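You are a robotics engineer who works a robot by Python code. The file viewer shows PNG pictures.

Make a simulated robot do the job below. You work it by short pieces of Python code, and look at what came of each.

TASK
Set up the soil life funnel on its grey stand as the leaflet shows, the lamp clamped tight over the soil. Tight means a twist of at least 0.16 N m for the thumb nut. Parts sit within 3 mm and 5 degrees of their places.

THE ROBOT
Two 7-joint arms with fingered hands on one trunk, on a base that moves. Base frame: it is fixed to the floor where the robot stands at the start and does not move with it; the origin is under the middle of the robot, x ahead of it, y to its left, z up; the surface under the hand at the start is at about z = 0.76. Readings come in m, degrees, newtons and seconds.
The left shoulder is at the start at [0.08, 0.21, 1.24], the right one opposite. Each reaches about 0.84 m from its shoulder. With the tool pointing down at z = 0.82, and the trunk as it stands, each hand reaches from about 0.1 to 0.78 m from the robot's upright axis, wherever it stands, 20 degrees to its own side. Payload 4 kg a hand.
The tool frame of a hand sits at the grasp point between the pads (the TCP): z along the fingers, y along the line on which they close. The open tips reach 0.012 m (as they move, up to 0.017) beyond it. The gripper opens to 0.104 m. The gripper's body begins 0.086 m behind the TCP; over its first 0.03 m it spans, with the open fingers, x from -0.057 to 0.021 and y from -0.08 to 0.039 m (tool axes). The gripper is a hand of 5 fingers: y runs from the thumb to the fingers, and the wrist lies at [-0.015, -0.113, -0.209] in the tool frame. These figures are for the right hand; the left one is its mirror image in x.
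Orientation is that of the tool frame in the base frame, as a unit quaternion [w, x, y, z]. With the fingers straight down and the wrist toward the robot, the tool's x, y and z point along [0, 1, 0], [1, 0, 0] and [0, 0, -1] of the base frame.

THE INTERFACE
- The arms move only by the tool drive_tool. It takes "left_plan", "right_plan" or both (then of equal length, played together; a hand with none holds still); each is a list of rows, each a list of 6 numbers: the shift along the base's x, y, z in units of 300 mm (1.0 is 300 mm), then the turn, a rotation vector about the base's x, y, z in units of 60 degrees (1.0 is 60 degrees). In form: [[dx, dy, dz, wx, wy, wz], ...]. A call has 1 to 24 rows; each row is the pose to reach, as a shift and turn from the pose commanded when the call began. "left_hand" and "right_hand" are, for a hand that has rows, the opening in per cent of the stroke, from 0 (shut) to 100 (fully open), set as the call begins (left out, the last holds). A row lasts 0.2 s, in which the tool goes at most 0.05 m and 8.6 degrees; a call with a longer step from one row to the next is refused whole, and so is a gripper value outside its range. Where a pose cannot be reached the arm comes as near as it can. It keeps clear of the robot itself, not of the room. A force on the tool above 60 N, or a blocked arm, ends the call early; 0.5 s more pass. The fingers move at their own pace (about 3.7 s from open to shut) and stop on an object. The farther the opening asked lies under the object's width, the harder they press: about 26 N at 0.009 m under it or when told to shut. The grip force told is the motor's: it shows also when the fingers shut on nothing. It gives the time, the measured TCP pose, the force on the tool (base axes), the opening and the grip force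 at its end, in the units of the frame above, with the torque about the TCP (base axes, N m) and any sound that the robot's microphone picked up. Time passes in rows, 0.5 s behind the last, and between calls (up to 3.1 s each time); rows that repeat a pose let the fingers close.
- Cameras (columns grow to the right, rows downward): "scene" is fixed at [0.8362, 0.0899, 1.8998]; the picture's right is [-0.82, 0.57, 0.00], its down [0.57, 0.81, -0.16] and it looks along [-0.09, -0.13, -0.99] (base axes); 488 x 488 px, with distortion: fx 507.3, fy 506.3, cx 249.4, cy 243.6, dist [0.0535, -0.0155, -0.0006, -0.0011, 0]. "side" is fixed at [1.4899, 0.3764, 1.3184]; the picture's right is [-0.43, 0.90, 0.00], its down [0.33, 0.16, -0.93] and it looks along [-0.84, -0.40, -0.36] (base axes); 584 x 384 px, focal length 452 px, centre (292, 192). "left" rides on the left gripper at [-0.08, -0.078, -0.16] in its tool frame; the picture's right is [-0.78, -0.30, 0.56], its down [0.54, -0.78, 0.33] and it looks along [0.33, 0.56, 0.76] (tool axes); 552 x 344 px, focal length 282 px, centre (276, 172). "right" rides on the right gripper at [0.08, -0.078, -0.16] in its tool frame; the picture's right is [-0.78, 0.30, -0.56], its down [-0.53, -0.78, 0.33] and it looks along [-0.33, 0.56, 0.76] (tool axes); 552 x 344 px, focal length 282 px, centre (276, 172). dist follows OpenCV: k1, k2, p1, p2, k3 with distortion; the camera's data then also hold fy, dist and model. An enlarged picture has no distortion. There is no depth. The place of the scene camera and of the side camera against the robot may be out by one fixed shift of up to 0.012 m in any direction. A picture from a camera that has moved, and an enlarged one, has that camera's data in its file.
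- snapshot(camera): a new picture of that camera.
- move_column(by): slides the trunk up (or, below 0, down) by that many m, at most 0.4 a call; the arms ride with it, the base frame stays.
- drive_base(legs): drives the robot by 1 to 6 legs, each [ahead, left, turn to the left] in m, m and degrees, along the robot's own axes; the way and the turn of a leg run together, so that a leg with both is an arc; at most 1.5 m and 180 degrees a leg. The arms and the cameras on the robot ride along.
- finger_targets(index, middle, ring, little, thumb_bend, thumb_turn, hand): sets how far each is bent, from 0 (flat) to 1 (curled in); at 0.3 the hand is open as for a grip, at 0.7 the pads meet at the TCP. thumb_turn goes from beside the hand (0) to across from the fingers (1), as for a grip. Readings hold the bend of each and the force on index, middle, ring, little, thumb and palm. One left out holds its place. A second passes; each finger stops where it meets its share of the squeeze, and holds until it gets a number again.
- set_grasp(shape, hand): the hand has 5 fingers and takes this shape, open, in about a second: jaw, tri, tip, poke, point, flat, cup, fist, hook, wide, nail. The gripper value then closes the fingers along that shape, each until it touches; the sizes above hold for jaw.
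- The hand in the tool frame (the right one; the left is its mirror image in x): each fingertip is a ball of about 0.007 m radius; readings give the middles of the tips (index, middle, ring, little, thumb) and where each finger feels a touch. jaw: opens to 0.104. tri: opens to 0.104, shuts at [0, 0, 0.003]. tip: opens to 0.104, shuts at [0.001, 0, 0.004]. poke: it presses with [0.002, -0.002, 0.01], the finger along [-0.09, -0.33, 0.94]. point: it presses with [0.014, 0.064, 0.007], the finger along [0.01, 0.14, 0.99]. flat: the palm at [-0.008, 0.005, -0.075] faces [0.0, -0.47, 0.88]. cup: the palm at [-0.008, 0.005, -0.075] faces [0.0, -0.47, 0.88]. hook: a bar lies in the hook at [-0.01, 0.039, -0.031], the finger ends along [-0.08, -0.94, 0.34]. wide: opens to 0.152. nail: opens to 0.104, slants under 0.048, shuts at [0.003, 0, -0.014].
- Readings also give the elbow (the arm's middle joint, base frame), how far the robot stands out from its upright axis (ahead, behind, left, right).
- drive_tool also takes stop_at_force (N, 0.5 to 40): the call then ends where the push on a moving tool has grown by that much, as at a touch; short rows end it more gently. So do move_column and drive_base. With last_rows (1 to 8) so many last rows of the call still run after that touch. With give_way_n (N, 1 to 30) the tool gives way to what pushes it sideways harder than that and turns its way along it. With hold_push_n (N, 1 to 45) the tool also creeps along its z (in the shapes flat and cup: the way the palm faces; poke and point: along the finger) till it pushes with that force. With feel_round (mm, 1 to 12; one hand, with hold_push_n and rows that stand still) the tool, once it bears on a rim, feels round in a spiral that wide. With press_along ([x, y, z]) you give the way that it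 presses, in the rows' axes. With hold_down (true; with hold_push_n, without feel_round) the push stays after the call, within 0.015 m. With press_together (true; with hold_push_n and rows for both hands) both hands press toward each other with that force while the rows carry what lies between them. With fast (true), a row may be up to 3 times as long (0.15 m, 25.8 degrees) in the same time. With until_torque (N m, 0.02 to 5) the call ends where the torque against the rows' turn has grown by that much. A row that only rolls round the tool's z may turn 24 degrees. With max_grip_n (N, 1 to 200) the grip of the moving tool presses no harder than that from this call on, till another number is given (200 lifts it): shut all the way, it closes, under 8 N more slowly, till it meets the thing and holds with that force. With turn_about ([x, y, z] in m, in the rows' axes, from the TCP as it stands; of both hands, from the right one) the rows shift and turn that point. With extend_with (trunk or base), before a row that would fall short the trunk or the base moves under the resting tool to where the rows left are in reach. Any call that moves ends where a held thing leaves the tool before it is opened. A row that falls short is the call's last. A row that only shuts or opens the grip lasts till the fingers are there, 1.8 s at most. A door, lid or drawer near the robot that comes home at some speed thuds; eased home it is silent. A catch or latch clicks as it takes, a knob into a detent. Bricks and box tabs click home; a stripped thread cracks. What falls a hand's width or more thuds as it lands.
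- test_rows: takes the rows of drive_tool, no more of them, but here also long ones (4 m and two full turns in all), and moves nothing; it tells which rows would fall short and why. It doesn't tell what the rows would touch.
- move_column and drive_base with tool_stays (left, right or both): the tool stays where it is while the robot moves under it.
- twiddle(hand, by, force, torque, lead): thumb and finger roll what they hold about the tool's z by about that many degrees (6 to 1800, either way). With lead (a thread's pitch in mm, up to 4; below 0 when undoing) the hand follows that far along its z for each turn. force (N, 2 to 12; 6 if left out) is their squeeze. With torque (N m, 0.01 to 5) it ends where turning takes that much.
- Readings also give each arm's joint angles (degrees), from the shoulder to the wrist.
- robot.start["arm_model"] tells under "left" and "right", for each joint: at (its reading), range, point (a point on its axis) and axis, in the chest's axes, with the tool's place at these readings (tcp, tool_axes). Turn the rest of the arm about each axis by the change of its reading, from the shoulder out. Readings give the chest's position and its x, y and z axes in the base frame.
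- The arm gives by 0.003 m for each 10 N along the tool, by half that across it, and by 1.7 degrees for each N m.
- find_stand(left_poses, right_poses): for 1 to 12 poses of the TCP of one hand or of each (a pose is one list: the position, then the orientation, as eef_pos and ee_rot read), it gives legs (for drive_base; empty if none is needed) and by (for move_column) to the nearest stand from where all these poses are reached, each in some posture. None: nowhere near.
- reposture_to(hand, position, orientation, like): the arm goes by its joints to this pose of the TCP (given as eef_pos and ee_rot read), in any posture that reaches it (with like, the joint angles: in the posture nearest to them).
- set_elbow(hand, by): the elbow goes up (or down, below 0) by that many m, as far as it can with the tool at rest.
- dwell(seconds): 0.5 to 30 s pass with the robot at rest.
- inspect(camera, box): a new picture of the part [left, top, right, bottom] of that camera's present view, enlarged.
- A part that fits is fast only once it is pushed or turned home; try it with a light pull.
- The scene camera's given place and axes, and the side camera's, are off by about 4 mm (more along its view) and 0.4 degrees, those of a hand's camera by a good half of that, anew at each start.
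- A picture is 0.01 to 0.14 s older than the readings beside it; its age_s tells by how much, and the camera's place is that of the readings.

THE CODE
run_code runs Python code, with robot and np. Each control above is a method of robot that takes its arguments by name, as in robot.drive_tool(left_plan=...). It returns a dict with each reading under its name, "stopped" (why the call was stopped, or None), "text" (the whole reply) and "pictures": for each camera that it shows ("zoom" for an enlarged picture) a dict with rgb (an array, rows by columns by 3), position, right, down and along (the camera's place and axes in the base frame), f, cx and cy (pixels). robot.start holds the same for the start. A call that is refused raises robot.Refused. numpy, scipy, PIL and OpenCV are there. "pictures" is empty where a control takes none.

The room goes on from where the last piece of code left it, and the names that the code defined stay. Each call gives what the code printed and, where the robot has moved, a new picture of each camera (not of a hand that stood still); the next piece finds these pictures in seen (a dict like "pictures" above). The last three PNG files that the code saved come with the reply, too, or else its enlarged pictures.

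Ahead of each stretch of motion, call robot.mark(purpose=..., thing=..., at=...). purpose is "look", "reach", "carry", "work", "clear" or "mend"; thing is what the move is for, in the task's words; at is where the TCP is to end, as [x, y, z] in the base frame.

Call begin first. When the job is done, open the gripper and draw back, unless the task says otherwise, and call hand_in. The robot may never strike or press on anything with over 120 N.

Request:
begin()

```text
The code runs in /workdir/runs/start0.
time: 0.0
left_eef_pos: [0.4987, 0.2171, 0.991]
left_ee_rot: [-0.001, 0.707, 0.707, 0.0]
left_contact_force: [0.0, 1.3, -0.1]
left_wrist_torque: [-0.03, -0.04, 0.0]
left_gripper_width: 0.1037
left_finger_force: 0.0
left_shape: jaw
left_bend: [0.3, 0.3, 0.3, 0.3, 0.3, 0.97]
left_finger forces: [0.1, 0.0, 0.0, 0.0, 0.0, 0.0]
left_fingertips: [[-0.0056, 0.0577, 0.0026], [0.0096, 0.0593, 0.0036], [0.0282, 0.0599, 0.0001], [0.043, 0.0567, -0.0193], [0.0003, -0.0592, 0.002]]
left_joint angles: [6.2, 27.0, -2.3, 111.2, 3.5, -101.1, -2.1]
left_elbow: [0.1987, 0.2223, 0.9639]
right_eef_pos: [0.4315, -0.2285, 1.0305]
right_ee_rot: [-0.001, 0.707, 0.707, 0.0]
right_contact_force: [-0.3, 0.5, 1.0]
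right_wrist_torque: [0.03, -0.01, -0.01]
right_gripper_width: 0.1037
right_finger_force: 0.0
right_shape: jaw
right_bend: [0.3, 0.3, 0.3, 0.3, 0.3, 0.97]
right_finger forces: [0.0, 0.0, 0.0, 0.0, 0.0, 0.0]
right_fingertips: [[0.0065, 0.0574, 0.0025], [-0.0116, 0.0592, 0.0039], [-0.0289, 0.0591, -0.0004], [-0.0425, 0.0563, -0.0188], [-0.0002, -0.0592, 0.0025]]
right_joint angles: [21.2, 28.3, -14.7, 125.6, 11.6, -115.3, 2.7]
right_elbow: [0.1962, -0.2614, 0.9667]
trunk travel left (down, up): [-0.615, 0.225]
robot x, y, heading: [0.0014, -0.0024, -0.2]
stands out: [0.575, 0.27, 0.281, 0.313]
chest position: [0.0027, -0.0004, 1.2401]
chest axes: [[1.0, 0.0, -0.0023], [0.0, 1.0, 0.0001], [0.0023, -0.0001, 1.0]]
at 0 s; pictures: scene, right, left, side
```

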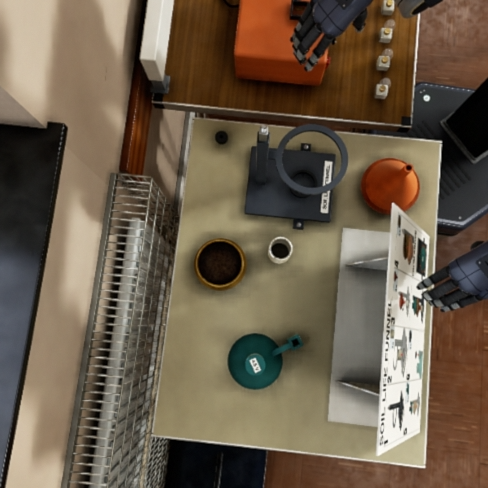

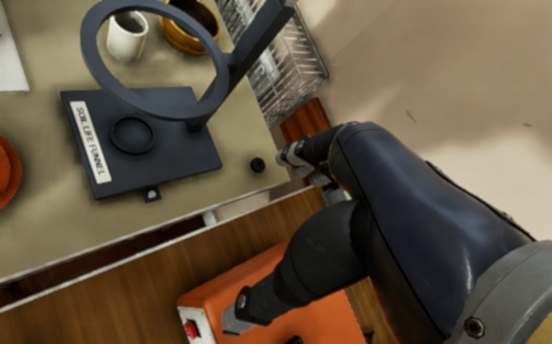

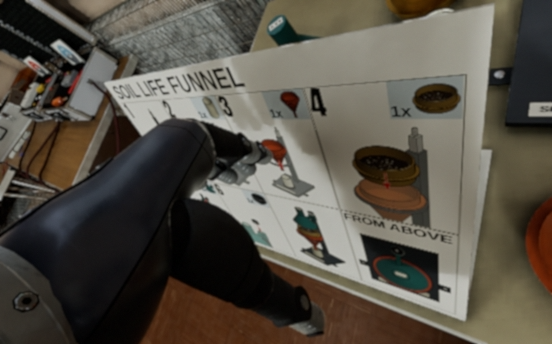

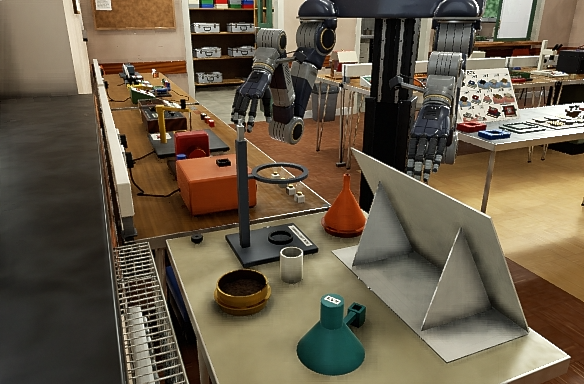

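```python
from PIL import Image
import cv2
print(robot.start.keys())
def save(p,name): Image.fromarray(np.asarray(p['rgb']).astype(np.uint8)).save(name)
r=robot.inspect(camera='scene',box=[360,195,450,465])
p=r['pictures']['zoom']; print(p['rgb'].shape,{k:v for k,v in p.items() if k!='rgb'})
save(p,'leaf_scene.png')
r=robot.inspect(camera='left',box=[250,60,490,330]); save(r['pictures']['zoom'],'leaf_l1.png')
r=robot.inspect(camera='left',box=[90,60,330,300]); save(r['pictures']['zoom'],'leaf_l2.png')
print(r['text'])
```

```text
dict_keys(['stopped', 'text', 'time', 'left_eef_pos', 'left_ee_rot', 'left_contact_force', 'left_wrist_torque', 'left_gripper_width', 'left_finger_force', 'left_shape', 'left_bend', 'left_finger forces', 'left_fingertips', 'left_joint angles', 'left_elbow', 'right_eef_pos', 'right_ee_rot', 'right_contact_force', 'right_wrist_torque', 'right_gripper_width', 'right_finger_force', 'right_shape', 'right_bend', 'right_finger forces', 'right_fingertips', 'right_joint angles', 'right_elbow', 'trunk travel left (down, up)', 'robot x, y, heading', 'stands out', 'chest position', 'chest axes', 'pictures', 'arm_model'])
(488, 488, 3) {'position': array([0.8362, 0.0899, 1.8998]), 'right': array([-0.8182,  0.5749,  0.    ]), 'down': array([ 0.5675,  0.8077, -0.1599]), 'along': array([-0.0919, -0.1308, -0.9871]), 'f': 923.4, 'cx': 38.6, 'cy': 88.3, 'age_s': 0.082}
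1.43 times; it has an f, cx and cy of its own
at 0 s; pictures: leaf_scene.png, leaf_l1.png, leaf_l2.png
```

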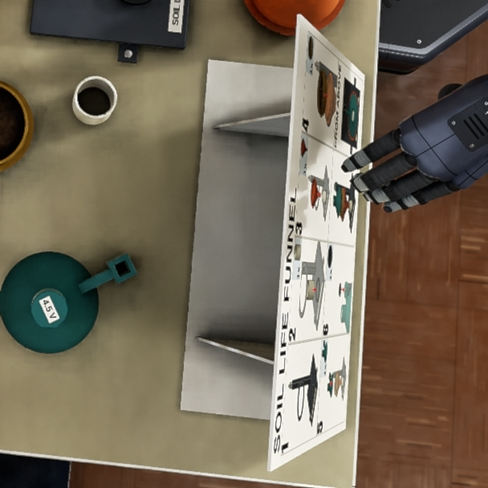

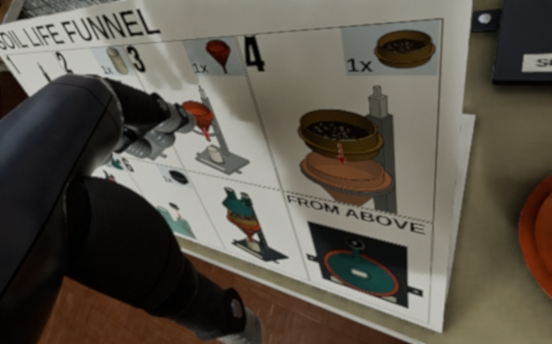

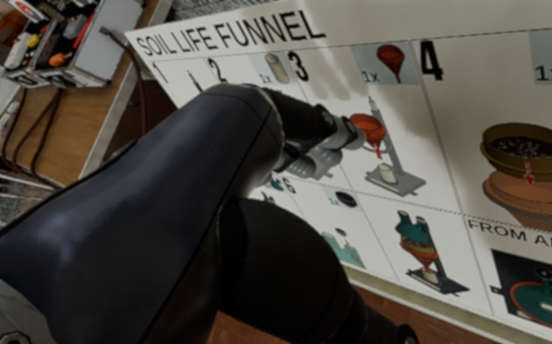

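```python
def ray(p,u,v):
    if 'dist' in p and p.get('dist') is not None:
        K=np.array([[p['f'],0,p['cx']],[0,p.get('fy',p['f']),p['cy']],[0,0,1]])
        x,y=cv2.undistortPoints(np.array([[[u,v]]],float),K,np.array(p['dist'],float))[0,0]
    else:
        x=(u-p['cx'])/p['f']; y=(v-p['cy'])/p['f']
    d=np.array(p['along'])+x*np.array(p['right'])+y*np.array(p['down'])
    return np.array(p['position'],float),d/np.linalg.norm(d)
def proj(p,X):
    X=np.asarray(X,float); d=X-np.array(p['position'])
    z=d@np.array(p['along']); x=d@np.array(p['right'])/z; y=d@np.array(p['down'])/z
    if p.get('dist') is not None:
        k1,k2,p1,p2,k3=p['dist']; r2=x*x+y*y; s=1+k1*r2+k2*r2*r2+k3*r2**3
        x,y=x*s+2*p1*x*y+p2*(r2+2*x*x), y*s+p1*(r2+2*y*y)+2*p2*x*y
    return np.stack([p['cx']+p['f']*x,p['cy']+p.get('fy',p['f'])*y],-1)
def onz(p,u,v,z):
    o,d=ray(p,u,v); return o+d*(z-o[2])/d[2]
def tri(*obs):
    A=np.zeros((3,3));b=np.zeros(3);rs=[]
    for p,u,v in obs:
        o,d=ray(p,u,v);M=np.eye(3)-np.outer(d,d);A+=M;b+=M@o;rs.append((o,M))
    X=np.linalg.solve(A,b); return X,[float(np.linalg.norm(M@(X-o))) for o,M in rs]
def zoom(cam,box,name=None,scale=2):
    p=robot.inspect(camera=cam,box=[int(b) for b in box])['pictures']['zoom']
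    if name:
        im=Image.fromarray(np.asarray(p['rgb']).astype(np.uint8)); im=im.resize((int(im.width*scale),int(im.height*scale)),Image.BICUBIC); im.save(name)
    return p
np.set_printoptions(precision=4,suppress=True)
S0=robot.start['pictures']
print({k:v for k,v in S0['scene'].items() if k!='rgb'})
# leaflet corners
TR=tri((S0['scene'],392.5,203),(S0['side'],351,148),(S0['left'],494,5));print(TR)
TL=tri((S0['scene'],377.5,455),(S0['side'],490,217),(S0['left'],104,82));print(TL)
BR=tri((S0['scene'],430,236),(S0['left'],466,320));print(BR)
BL=tri((S0['scene'],420,432),(S0['side'],529,330));print(BL)
zs=[]
for y in range(195,460,60):
    zs.append(zoom('scene',[365,y,445,y+80]))
```

```text
{'position': array([0.8362, 0.0899, 1.8998]), 'right': array([-0.8182,  0.5749,  0.    ]), 'down': array([ 0.5675,  0.8077, -0.1599]), 'along': array([-0.0919, -0.1308, -0.9871]), 'f': 507.3, 'cx': 249.4, 'cy': 243.6, 'fy': 506.3, 'dist': array([ 0.0535, -0.0155, -0.0006, -0.0011,  0.    ]), 'model': 'radial', 'age_s': 0.082}
(array([0.5126, 0.064 , 1.0321]), [0.005121758510518679, 0.0009066294626007056, 0.005308006278559759])
(array([0.7867, 0.3768, 1.0308]), [0.001866726441145727, 0.002458401640798986, 0.0022710765480926693])
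(array([0.4089, 0.1584, 0.8214]), [0.0018763129920562646, 0.001876312992056227])
(array([0.6678, 0.4785, 0.7667]), [0.0007861894282130407, 0.000786189428212877])
Traceback (most recent call last):
  File "code2", line 39, in <module>
    zs.append(zoom('scene',[365,y,445,y+80]))
              ~~~~^^^^^^^^^^^^^^^^^^^^^^^^^^
  File "code2", line 25, in zoom
    p=robot.inspect(camera=cam,box=[int(b) for b in box])['pictures']['zoom']
      ~~~~~~~~~~~~~^^^^^^^^^^^^^^^^^^^^^^^^^^^^^^^^^^^^^^
Refused: 515 is not a number from 0 to 488
at 0 s; pictures: 006_zoom.png, 007_zoom.png, 008_zoom.png
```

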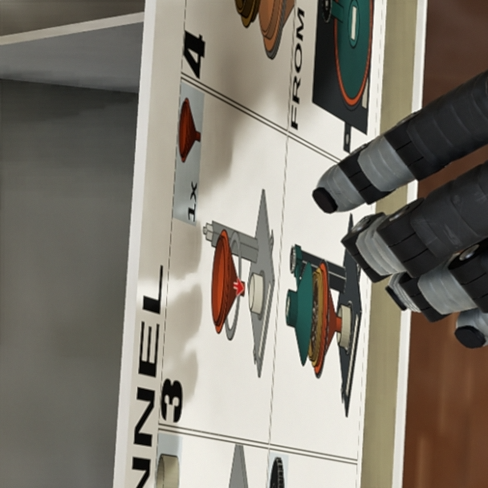

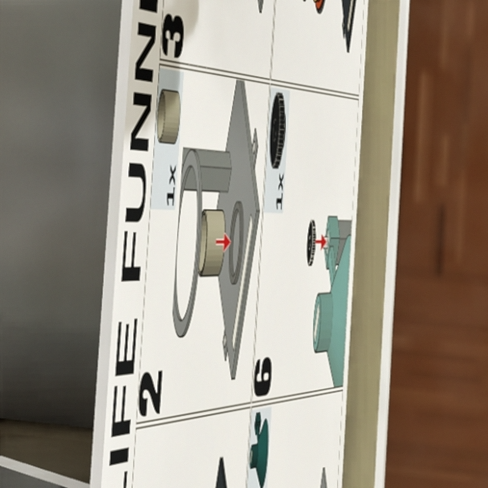

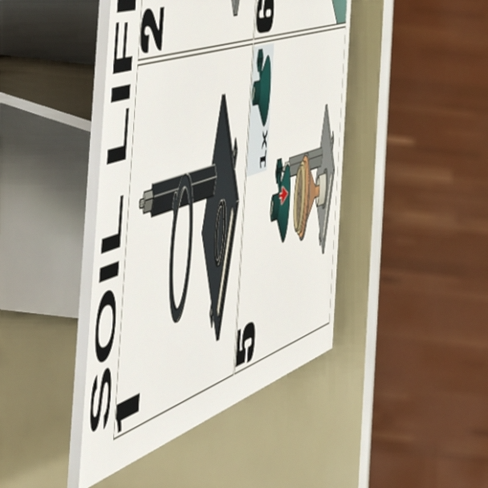

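```python
zs.append(zoom('scene',[365,400,445,480]))
tr=np.array([0.5126,0.064,1.031]);tl=np.array([0.7867,0.3768,1.031])
# homography by four corners in scene
P=S0['scene']
cs=[onz(P,379,453,1.03),onz(P,394.5,204,1.03),onz(P,430,236,0.78),onz(P,420,432,0.78)]
print(cs)
W,H=1680,1160
uu,vv=np.meshgrid(np.linspace(0,1,W),np.linspace(0,1,H))
X=(cs[0]*((1-uu)*(1-vv))[...,None]+cs[1]*(uu*(1-vv))[...,None]+cs[2]*(uu*vv)[...,None]+cs[3]*((1-uu)*vv)[...,None])
out=np.zeros((H,W,3),np.uint8)
for z in zs:
    m=proj(z,X).astype(np.float32)
    ok=(m[...,0]>1)&(m[...,0]<486)&(m[...,1]>1)&(m[...,1]<486)
    im=cv2.remap(np.asarray(z['rgb']).astype(np.uint8),m[...,0],m[...,1],cv2.INTER_CUBIC)
    out[ok]=im[ok]
Image.fromarray(out).save('leaf.png')
```

```text
[array([0.7812, 0.3753, 1.03  ]), array([0.5067, 0.0633, 1.03  ]), array([0.3926, 0.159 , 0.78  ]), array([0.6699, 0.4731, 0.78  ])]
at 0 s; pictures: leaf.png
```

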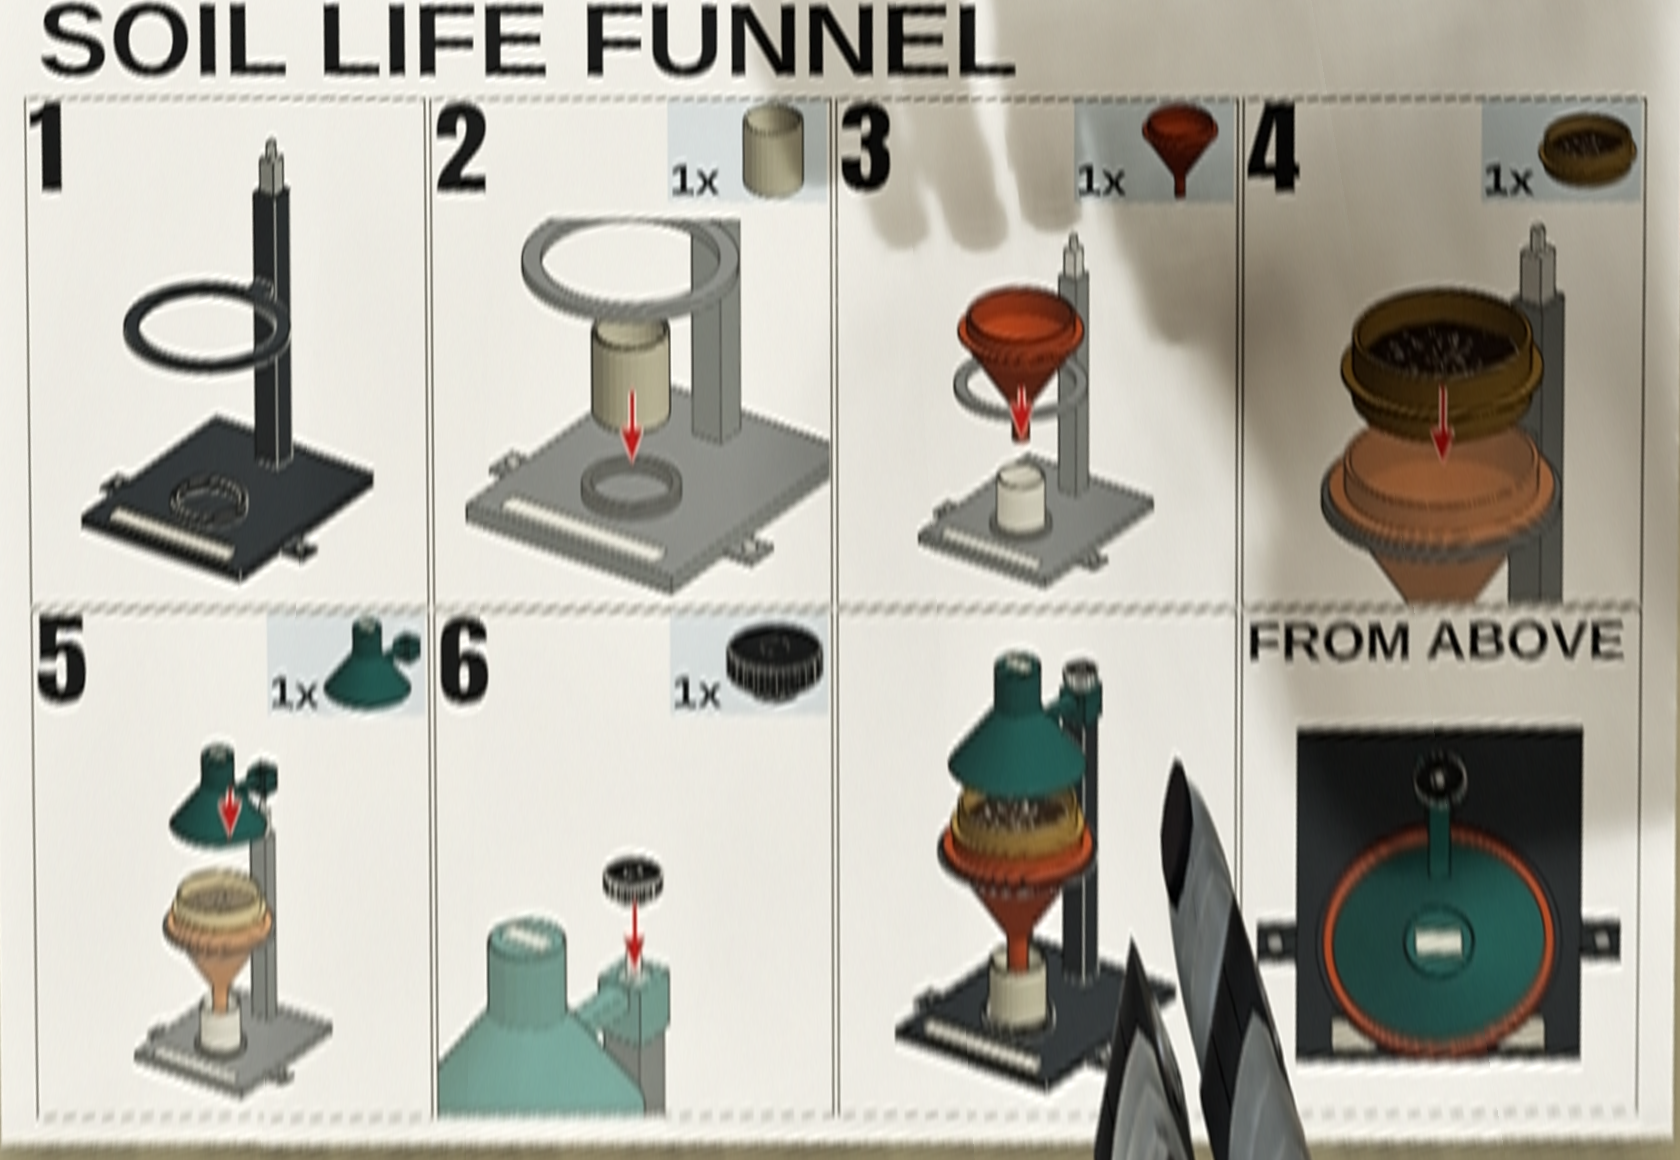

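```python
Z={}
Z['sc_stand']=zoom('scene',[235,112,355,232],'a.png')
Z['si_stand']=zoom('side',[190,115,350,290],'b.png')
Z['r_stand']=zoom('right',[40,0,310,210],'c.png')
```

```text
at 0 s; pictures: a.png, b.png, c.png
```

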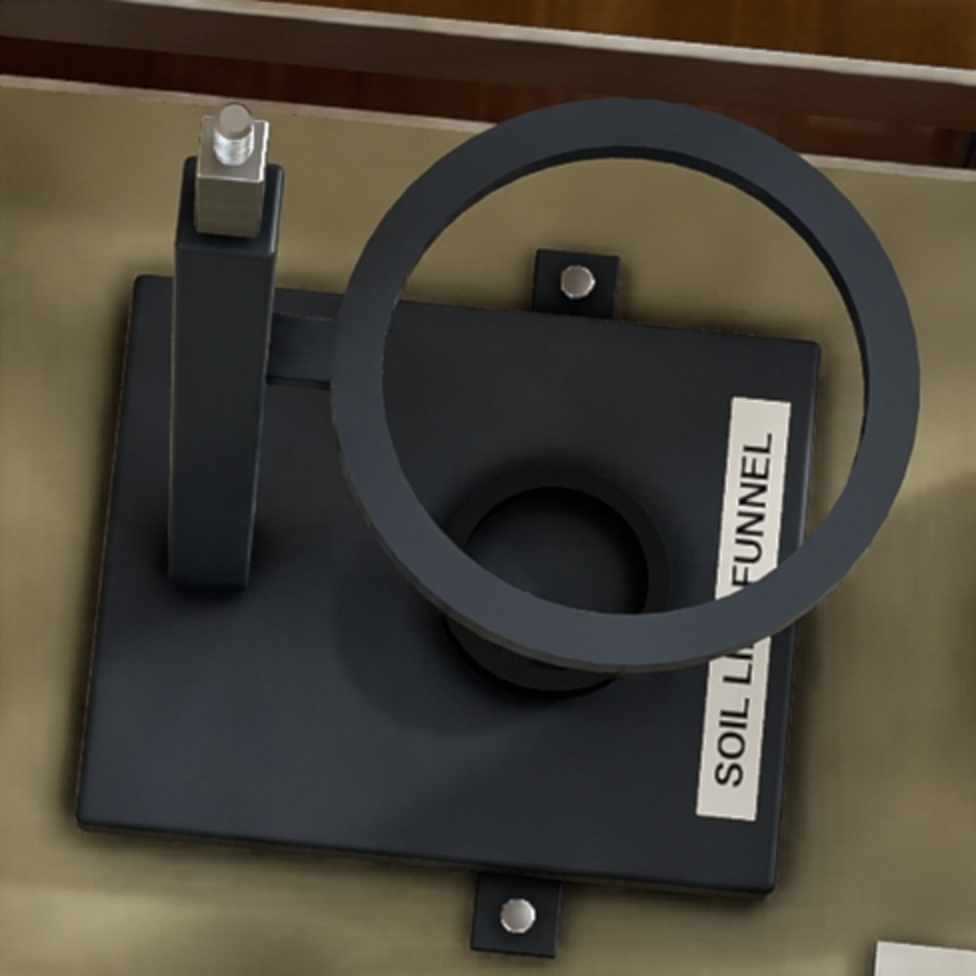

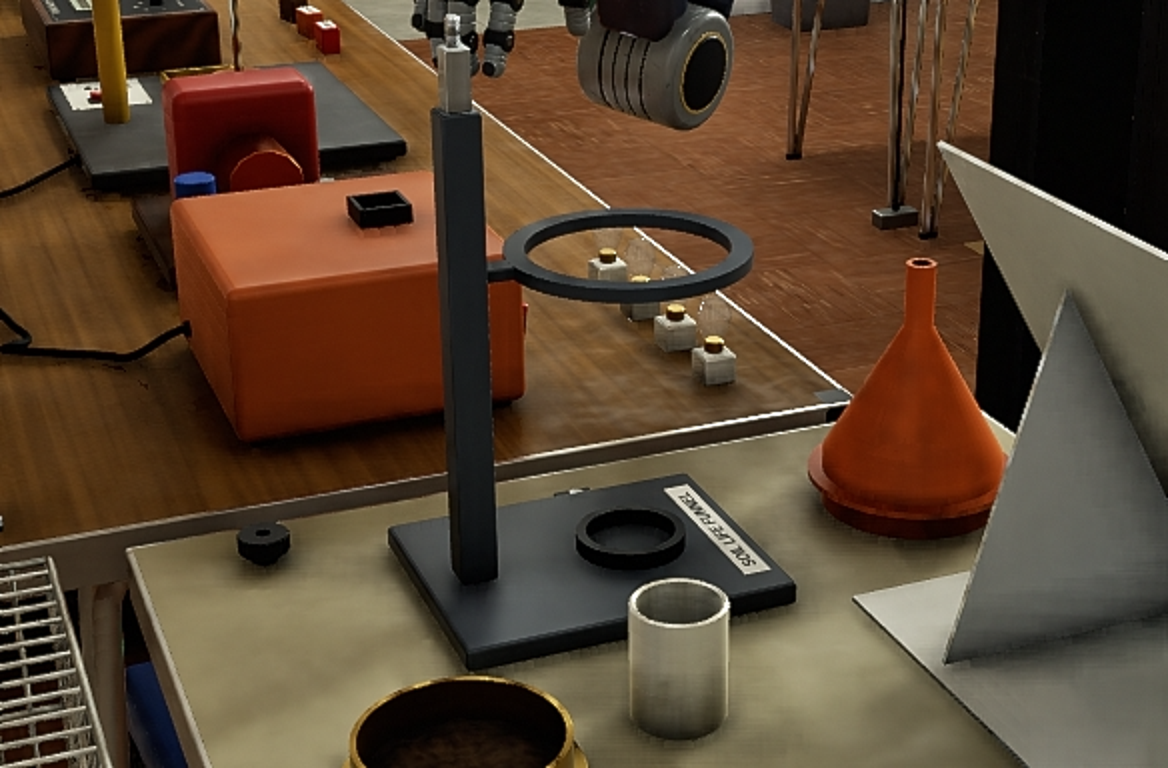

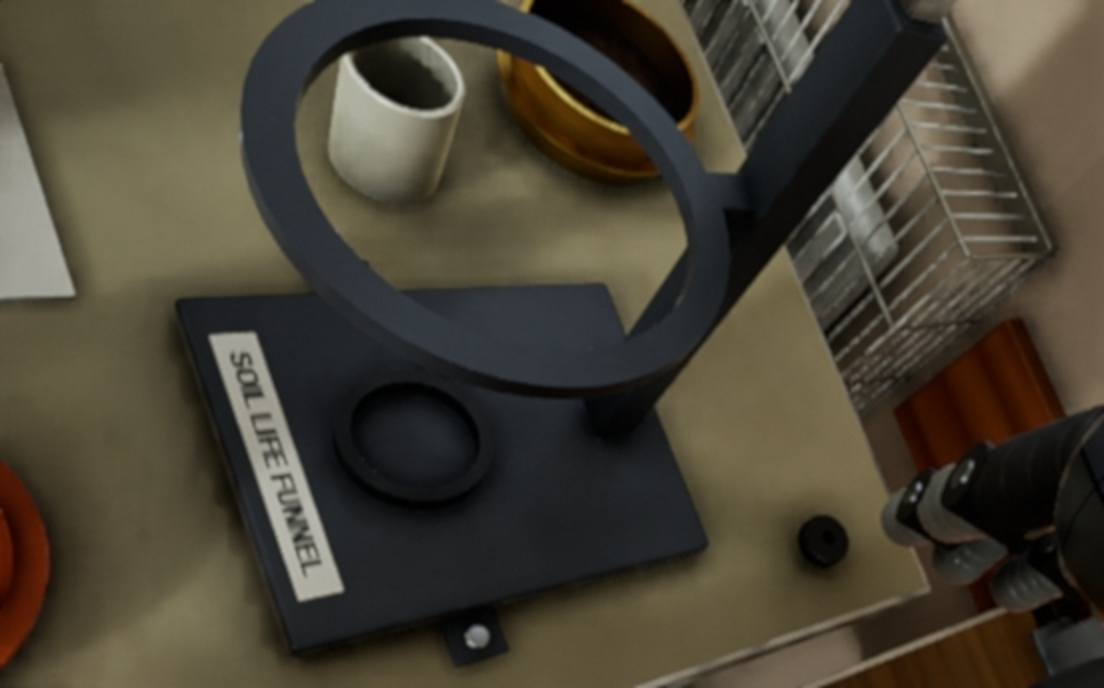

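```python
Z['si_fun']=zoom('side',[305,168,385,243],'a.png')
Z['si_sv']=zoom('side',[205,240,315,322],'b.png')
Z['si_lamp']=zoom('side',[285,288,380,380],'c.png')
```

```text
at 0 s; pictures: a.png, b.png, c.png
```

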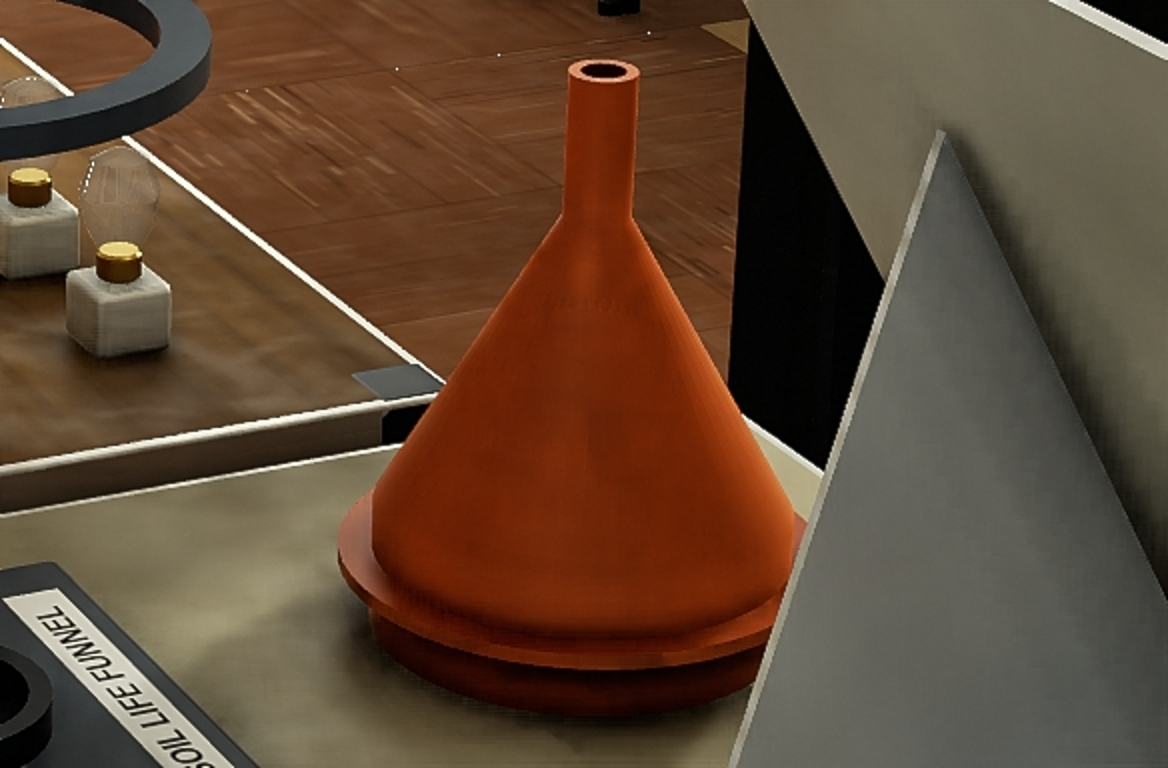

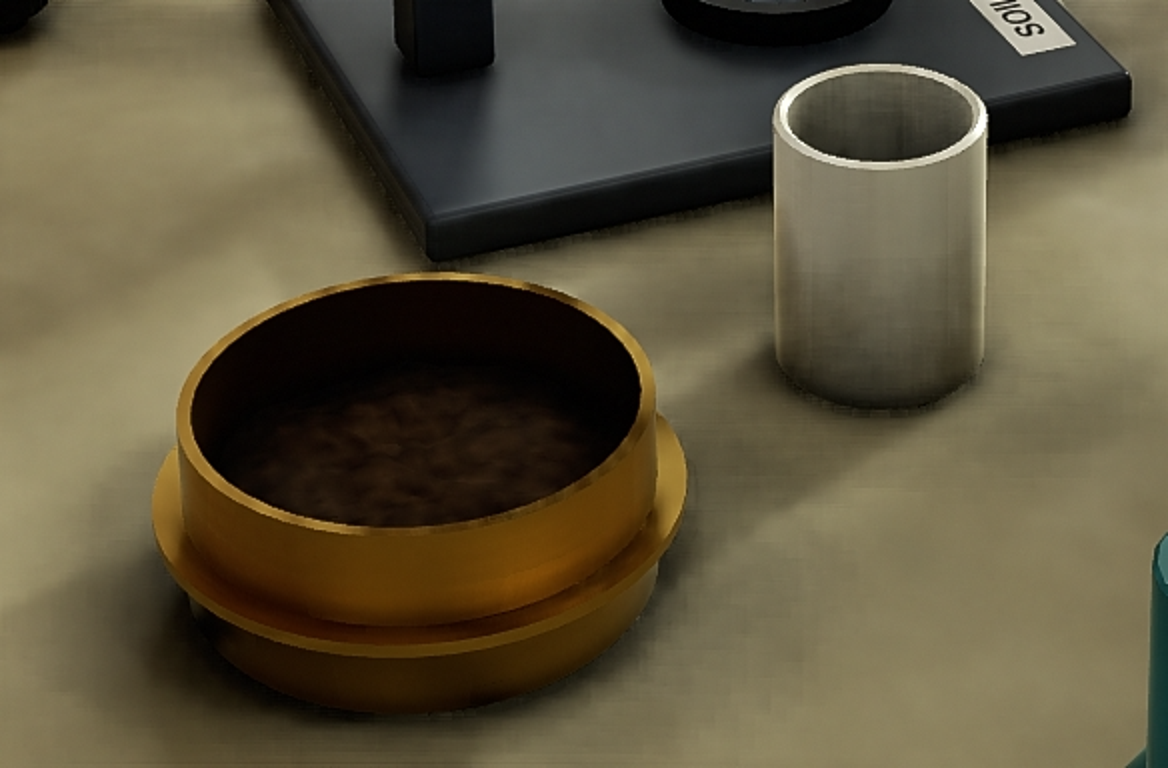

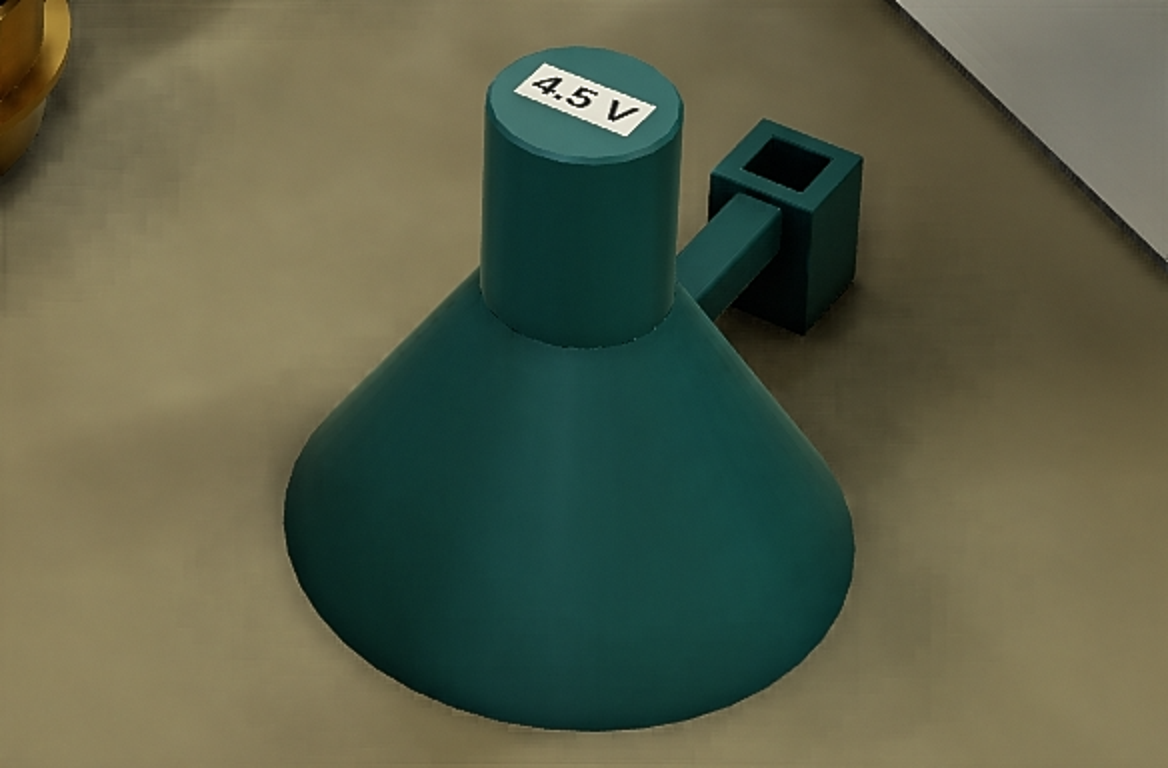

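```python
Z['sc_fun']=zoom('scene',[350,145,431,226],'a.png')
Z['sc_sv']=zoom('scene',[190,205,300,315],'b.png')
Z['sc_lamp']=zoom('scene',[222,312,310,400],'c.png')
```

```text
at 0 s; pictures: a.png, b.png, c.png
```

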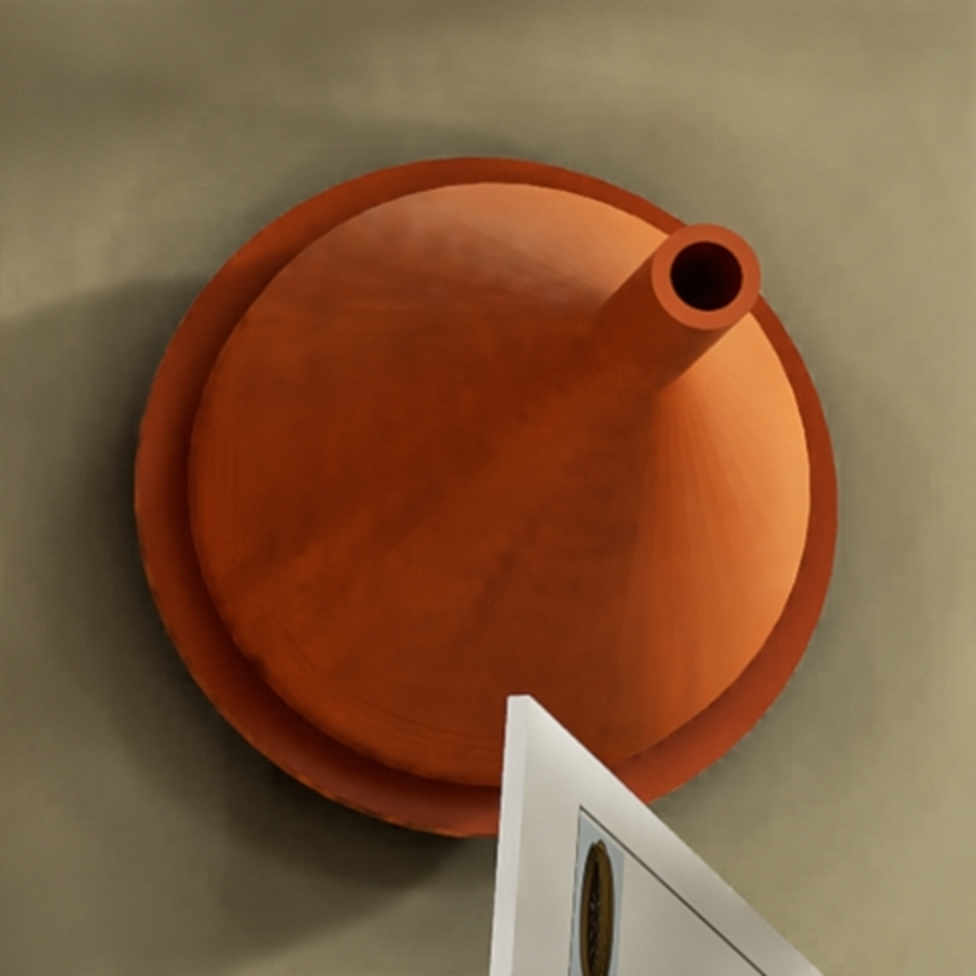

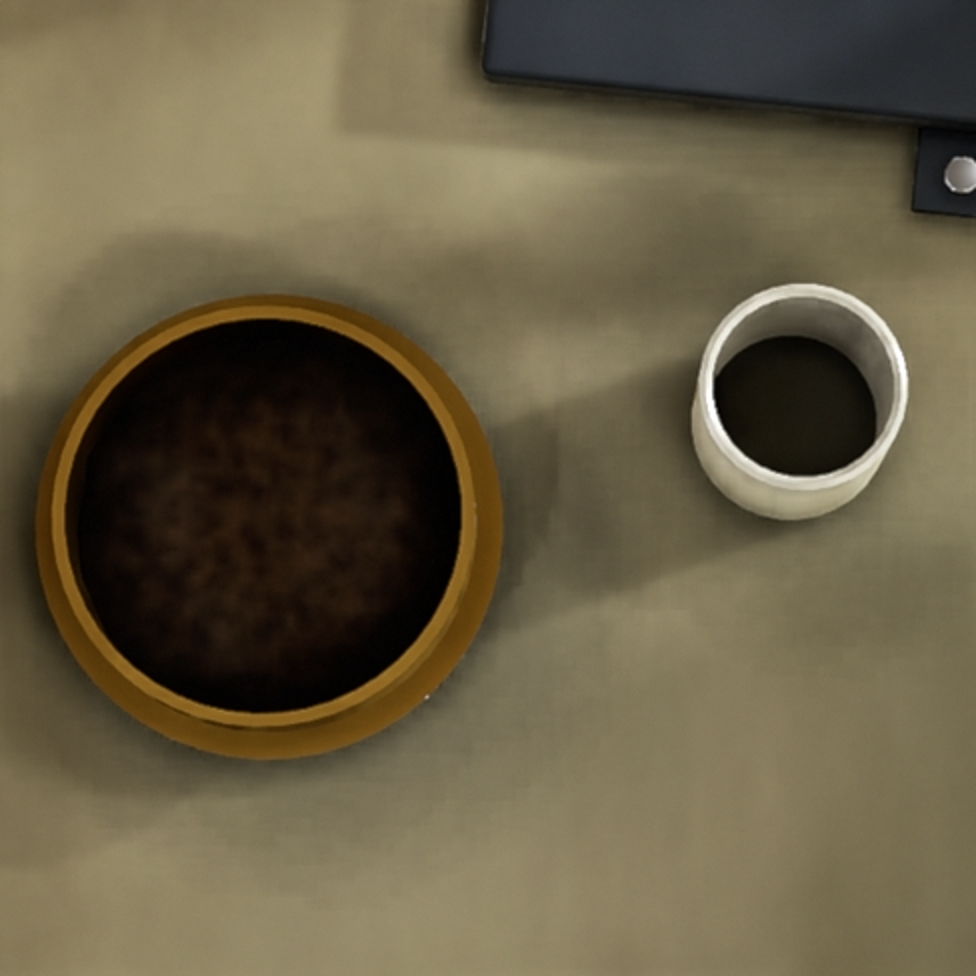

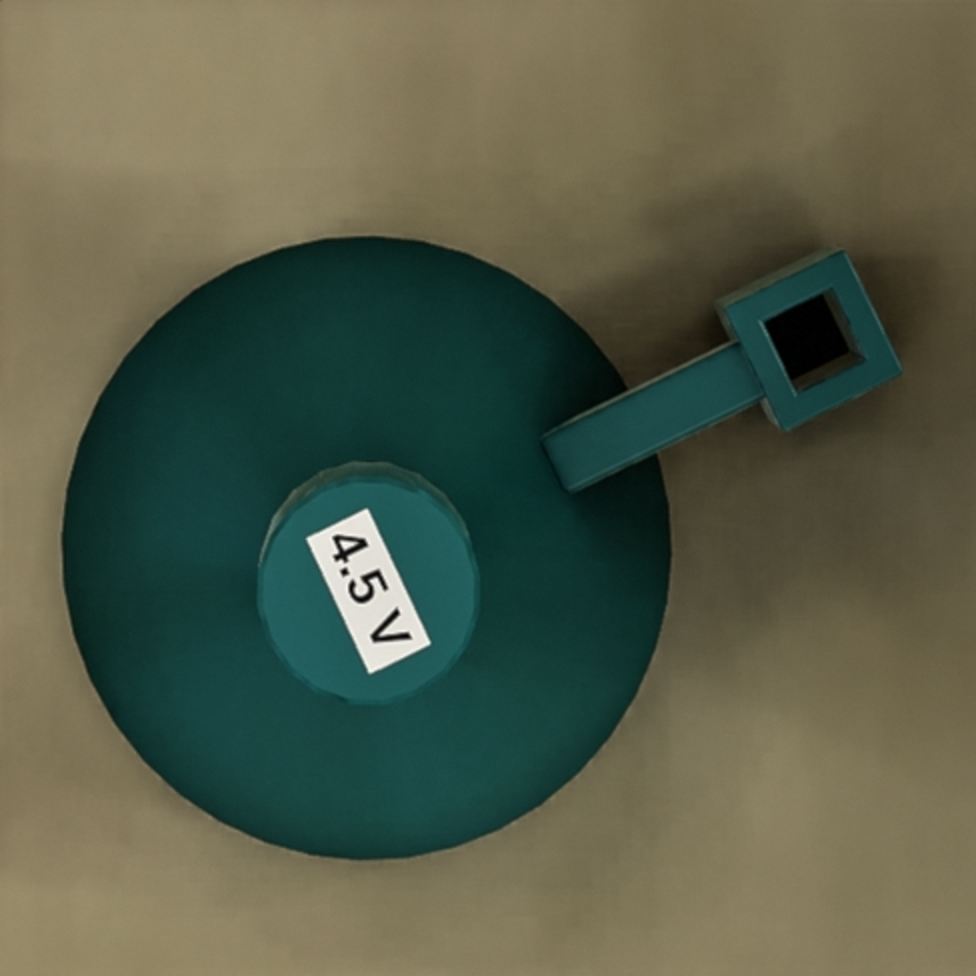

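```python
Z['si_nut']=zoom('side',[165,208,229,272],'a.png')
Z['si_post']=zoom('side',[210,105,274,169],'b.png')
Z['sc_nut']=zoom('scene',[200,100,281,181],'c.png')
def T(*o): return tri(*[(Z[k],u/2,v/2) for k,u,v in o])
print('stud',T(('sc_stand',234,120),('si_stand',452,17)))
print('ring c',T(('sc_stand',626,380),('si_stand',628,247)))
print('base corners',T(('sc_stand',820,343),('si_stand',688,475),('r_stand',292,651)),T(('sc_stand',773,888),('si_stand',795,583),('r_stand',177,301)),T(('sc_stand',77,822),('si_stand',468,652),('r_stand',604,285)),T(('sc_stand',135,277),('si_stand',389,527),('r_stand',707,544)),sep='\n')
print('spout',T(('sc_fun',706,276),('si_fun',604,70)))
print('cup',T(('sc_sv',804,387),('si_sv',881,116),('r_stand',400,72)))
print('sieve',T(('sc_sv',264,516),('si_sv',416,403)))
print('lamp',T(('sc_lamp',368,592),('si_lamp',585,101)))
print('sock',T(('sc_lamp',813,340),('si_lamp',787,163)))
```

```text
stud (array([ 0.6302, -0.1624,  1.1018]), [0.0003084650059597898, 0.0003084650059596639])
ring c (array([ 0.5563, -0.1002,  0.9638]), [0.00026628300362651524, 0.00026628300362644737])
base corners
(array([ 0.4551, -0.111 ,  0.7817]), [0.005172373316184883, 0.003074545204620158, 0.0036537399705453086])
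(array([0.5578, 0.005 , 0.7805]), [0.0033452329539081635, 0.0023921682227992895, 0.0024350144779980657])
(array([ 0.7024, -0.1209,  0.7785]), [0.001976820915920358, 0.0029033274199920505, 0.003378359354984167])
(array([ 0.5999, -0.2376,  0.7809]), [0.004382677572194826, 0.003154498918922821, 0.005813558733630257])
spout (array([0.3977, 0.0181, 0.9225]), [0.0006765149610798756, 0.0006765149610798219])
cup (array([ 0.6892, -0.0036,  0.8297]), [0.0014011451303408582, 0.0019843717191202585, 0.0023392311802087258])
sieve (array([ 0.8125, -0.0582,  0.8055]), [0.0015602725967528684, 0.0015602725967527303])
lamp (array([0.8715, 0.1594, 0.8659]), [0.0005391556066331486, 0.0005391556066330737])
sock (array([0.7762, 0.1752, 0.794 ]), [0.00014615184532356935, 0.0001461518453235804])
at 0 s; pictures: a.png, b.png, c.png
```

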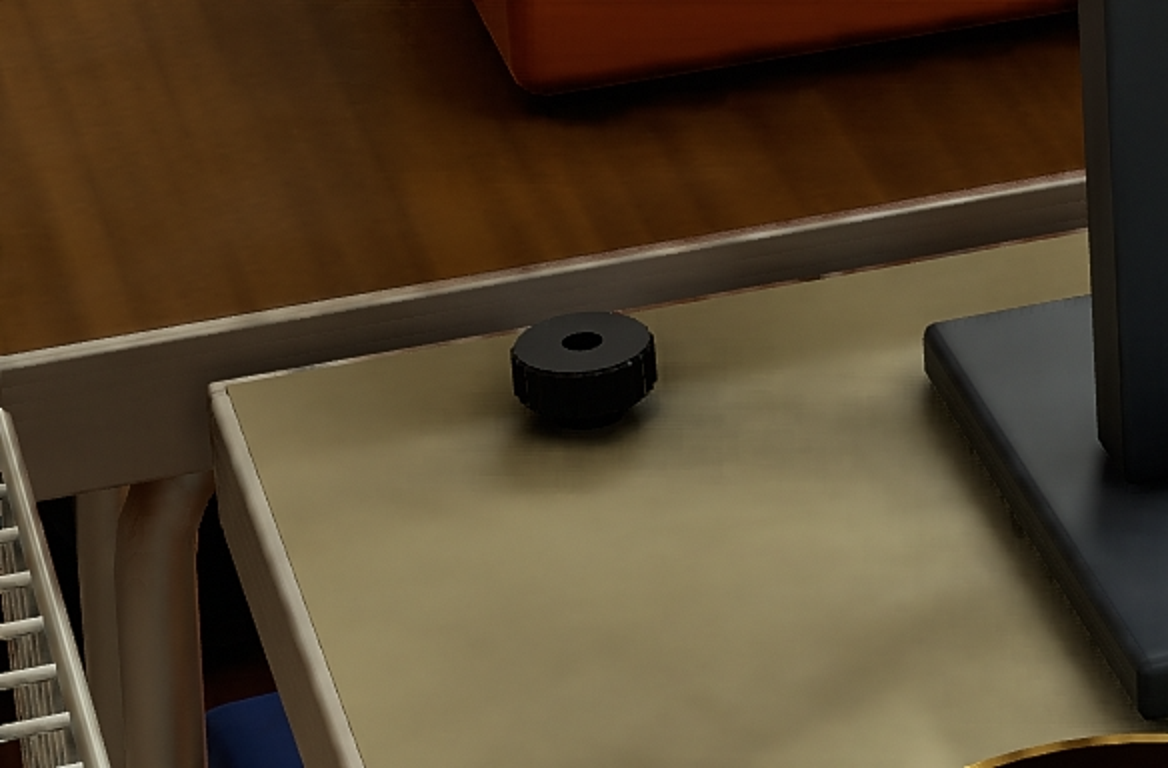

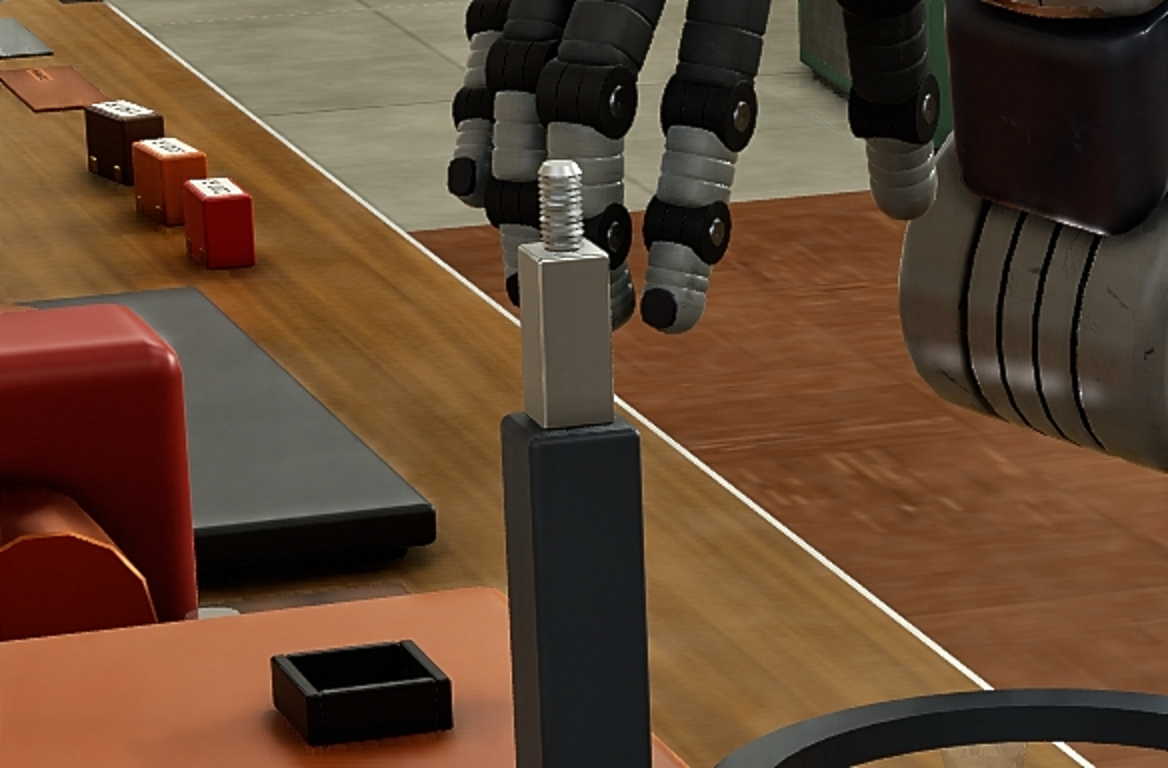

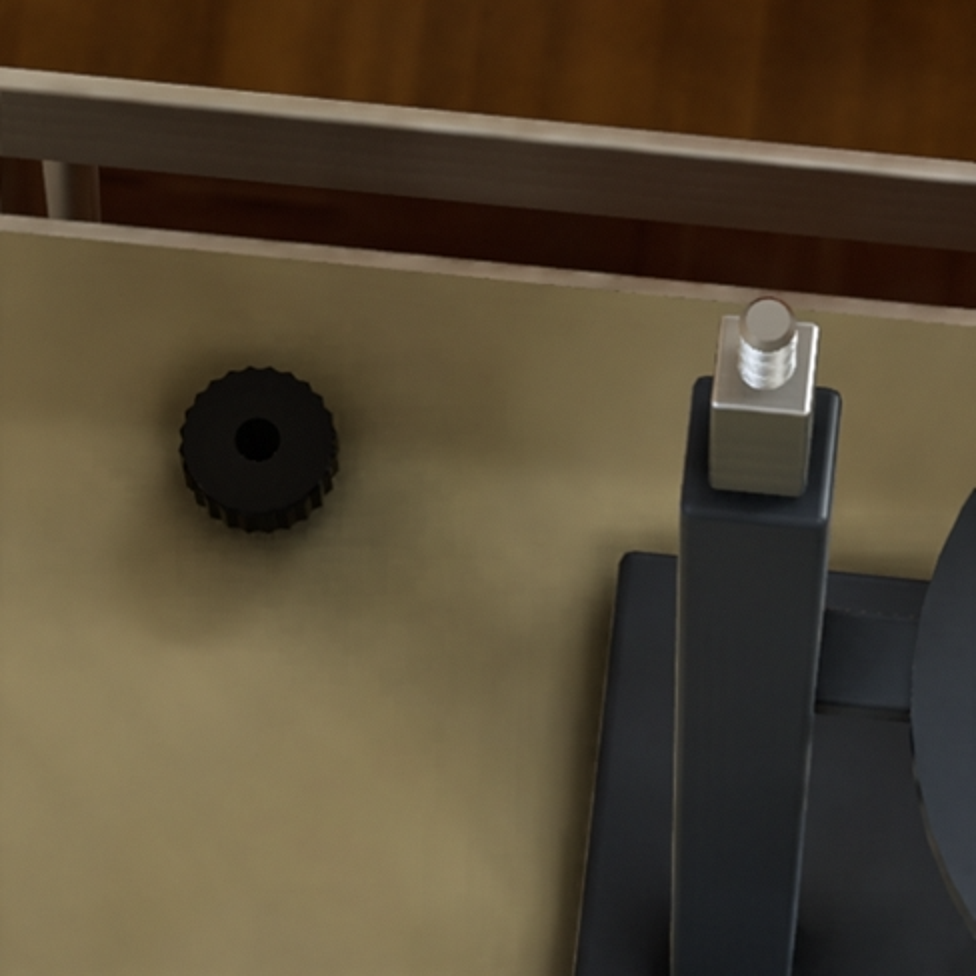

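```python
from scipy.spatial.transform import Rotation as Rot, Slerp
from PIL import ImageDraw
def Rq(q): return Rot.from_quat([q[1],q[2],q[3],q[0]])
def qR(R): q=R.as_quat(); return [float(q[3]),float(q[0]),float(q[1]),float(q[2])]
def tips(st,h): return np.array(st[h+'_eef_pos'])+Rq(st[h+'_ee_rot']).apply(np.array(st[h+'_fingertips']))
def draw(p,name,pts=(),circ=(),lines=(),scale=2,gain=1.0):
    a=np.asarray(p['rgb']).astype(float)
    if gain!=1: a=255*(a/255)**(1/gain)
    im=Image.fromarray(a.astype(np.uint8)); im=im.resize((im.width*scale,im.height*scale),Image.BICUBIC); d=ImageDraw.Draw(im)
    for X in pts:
        u,v=proj(p,X)*scale; d.line([u-5,v,u+5,v],fill='red'); d.line([u,v-5,u,v+5],fill='red')
    for X,r in circ:
        u,v=proj(p,X)*scale; rr=r*p['f']*scale/((np.array(X)-p['position'])@p['along']); d.ellipse([u-rr,v-rr,u+rr,v+rr],outline='lime')
    for L in lines:
        uv=proj(p,np.array(L))*scale; d.line([tuple(x) for x in uv],fill='cyan')
    if name: im.save(name)
    return im
st=robot.start
ims=[]
for h in ('left','right'):
    tp=tips(st,h)
    for cam in ('scene','side'):
        c=proj(S0[cam],tp.mean(0)); 
        b=[c[0]-40,c[1]-40,c[0]+41,c[1]+41] if cam=='scene' else [c[0]-32,c[1]-32,c[0]+32,c[1]+32]
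        b=np.clip(b,0,488)
        Z[cam+h]=p=zoom(cam,b)
        ims.append(draw(p,None,circ=[(x,0.007) for x in tp],pts=tp))
        print(cam,h,proj(p,tp)*2)
im=Image.new('RGB',(976*2,976)); im.paste(ims[0],(0,0)); im.paste(ims[2],(976,0)); im.save('a.png')
ims[1].save('b.png'); ims[3].save('c.png')
```

```text
scene left [[268.1636 460.3395]
 [320.9434 551.1888]
 [403.9359 656.1989]
 [531.9019 723.2779]
 [909.2957  42.5802]]
side left [[445.0742 437.8978]
 [528.7554 458.3413]
 [637.0731 456.1849]
 [738.9576 358.2515]
 [601.1855 256.2175]]
scene right [[ 442.421   688.0222]
 [ 361.8416  608.1675]
 [ 298.2042  507.004 ]
 [ 270.5612  364.2518]
 [1029.751   246.7838]]
side right [[621.1994 447.6369]
 [546.0627 447.1386]
 [478.1874 419.8953]
 [428.5658 329.4082]
 [846.08   335.5503]]
at 0 s; pictures: a.png, b.png, c.png
```

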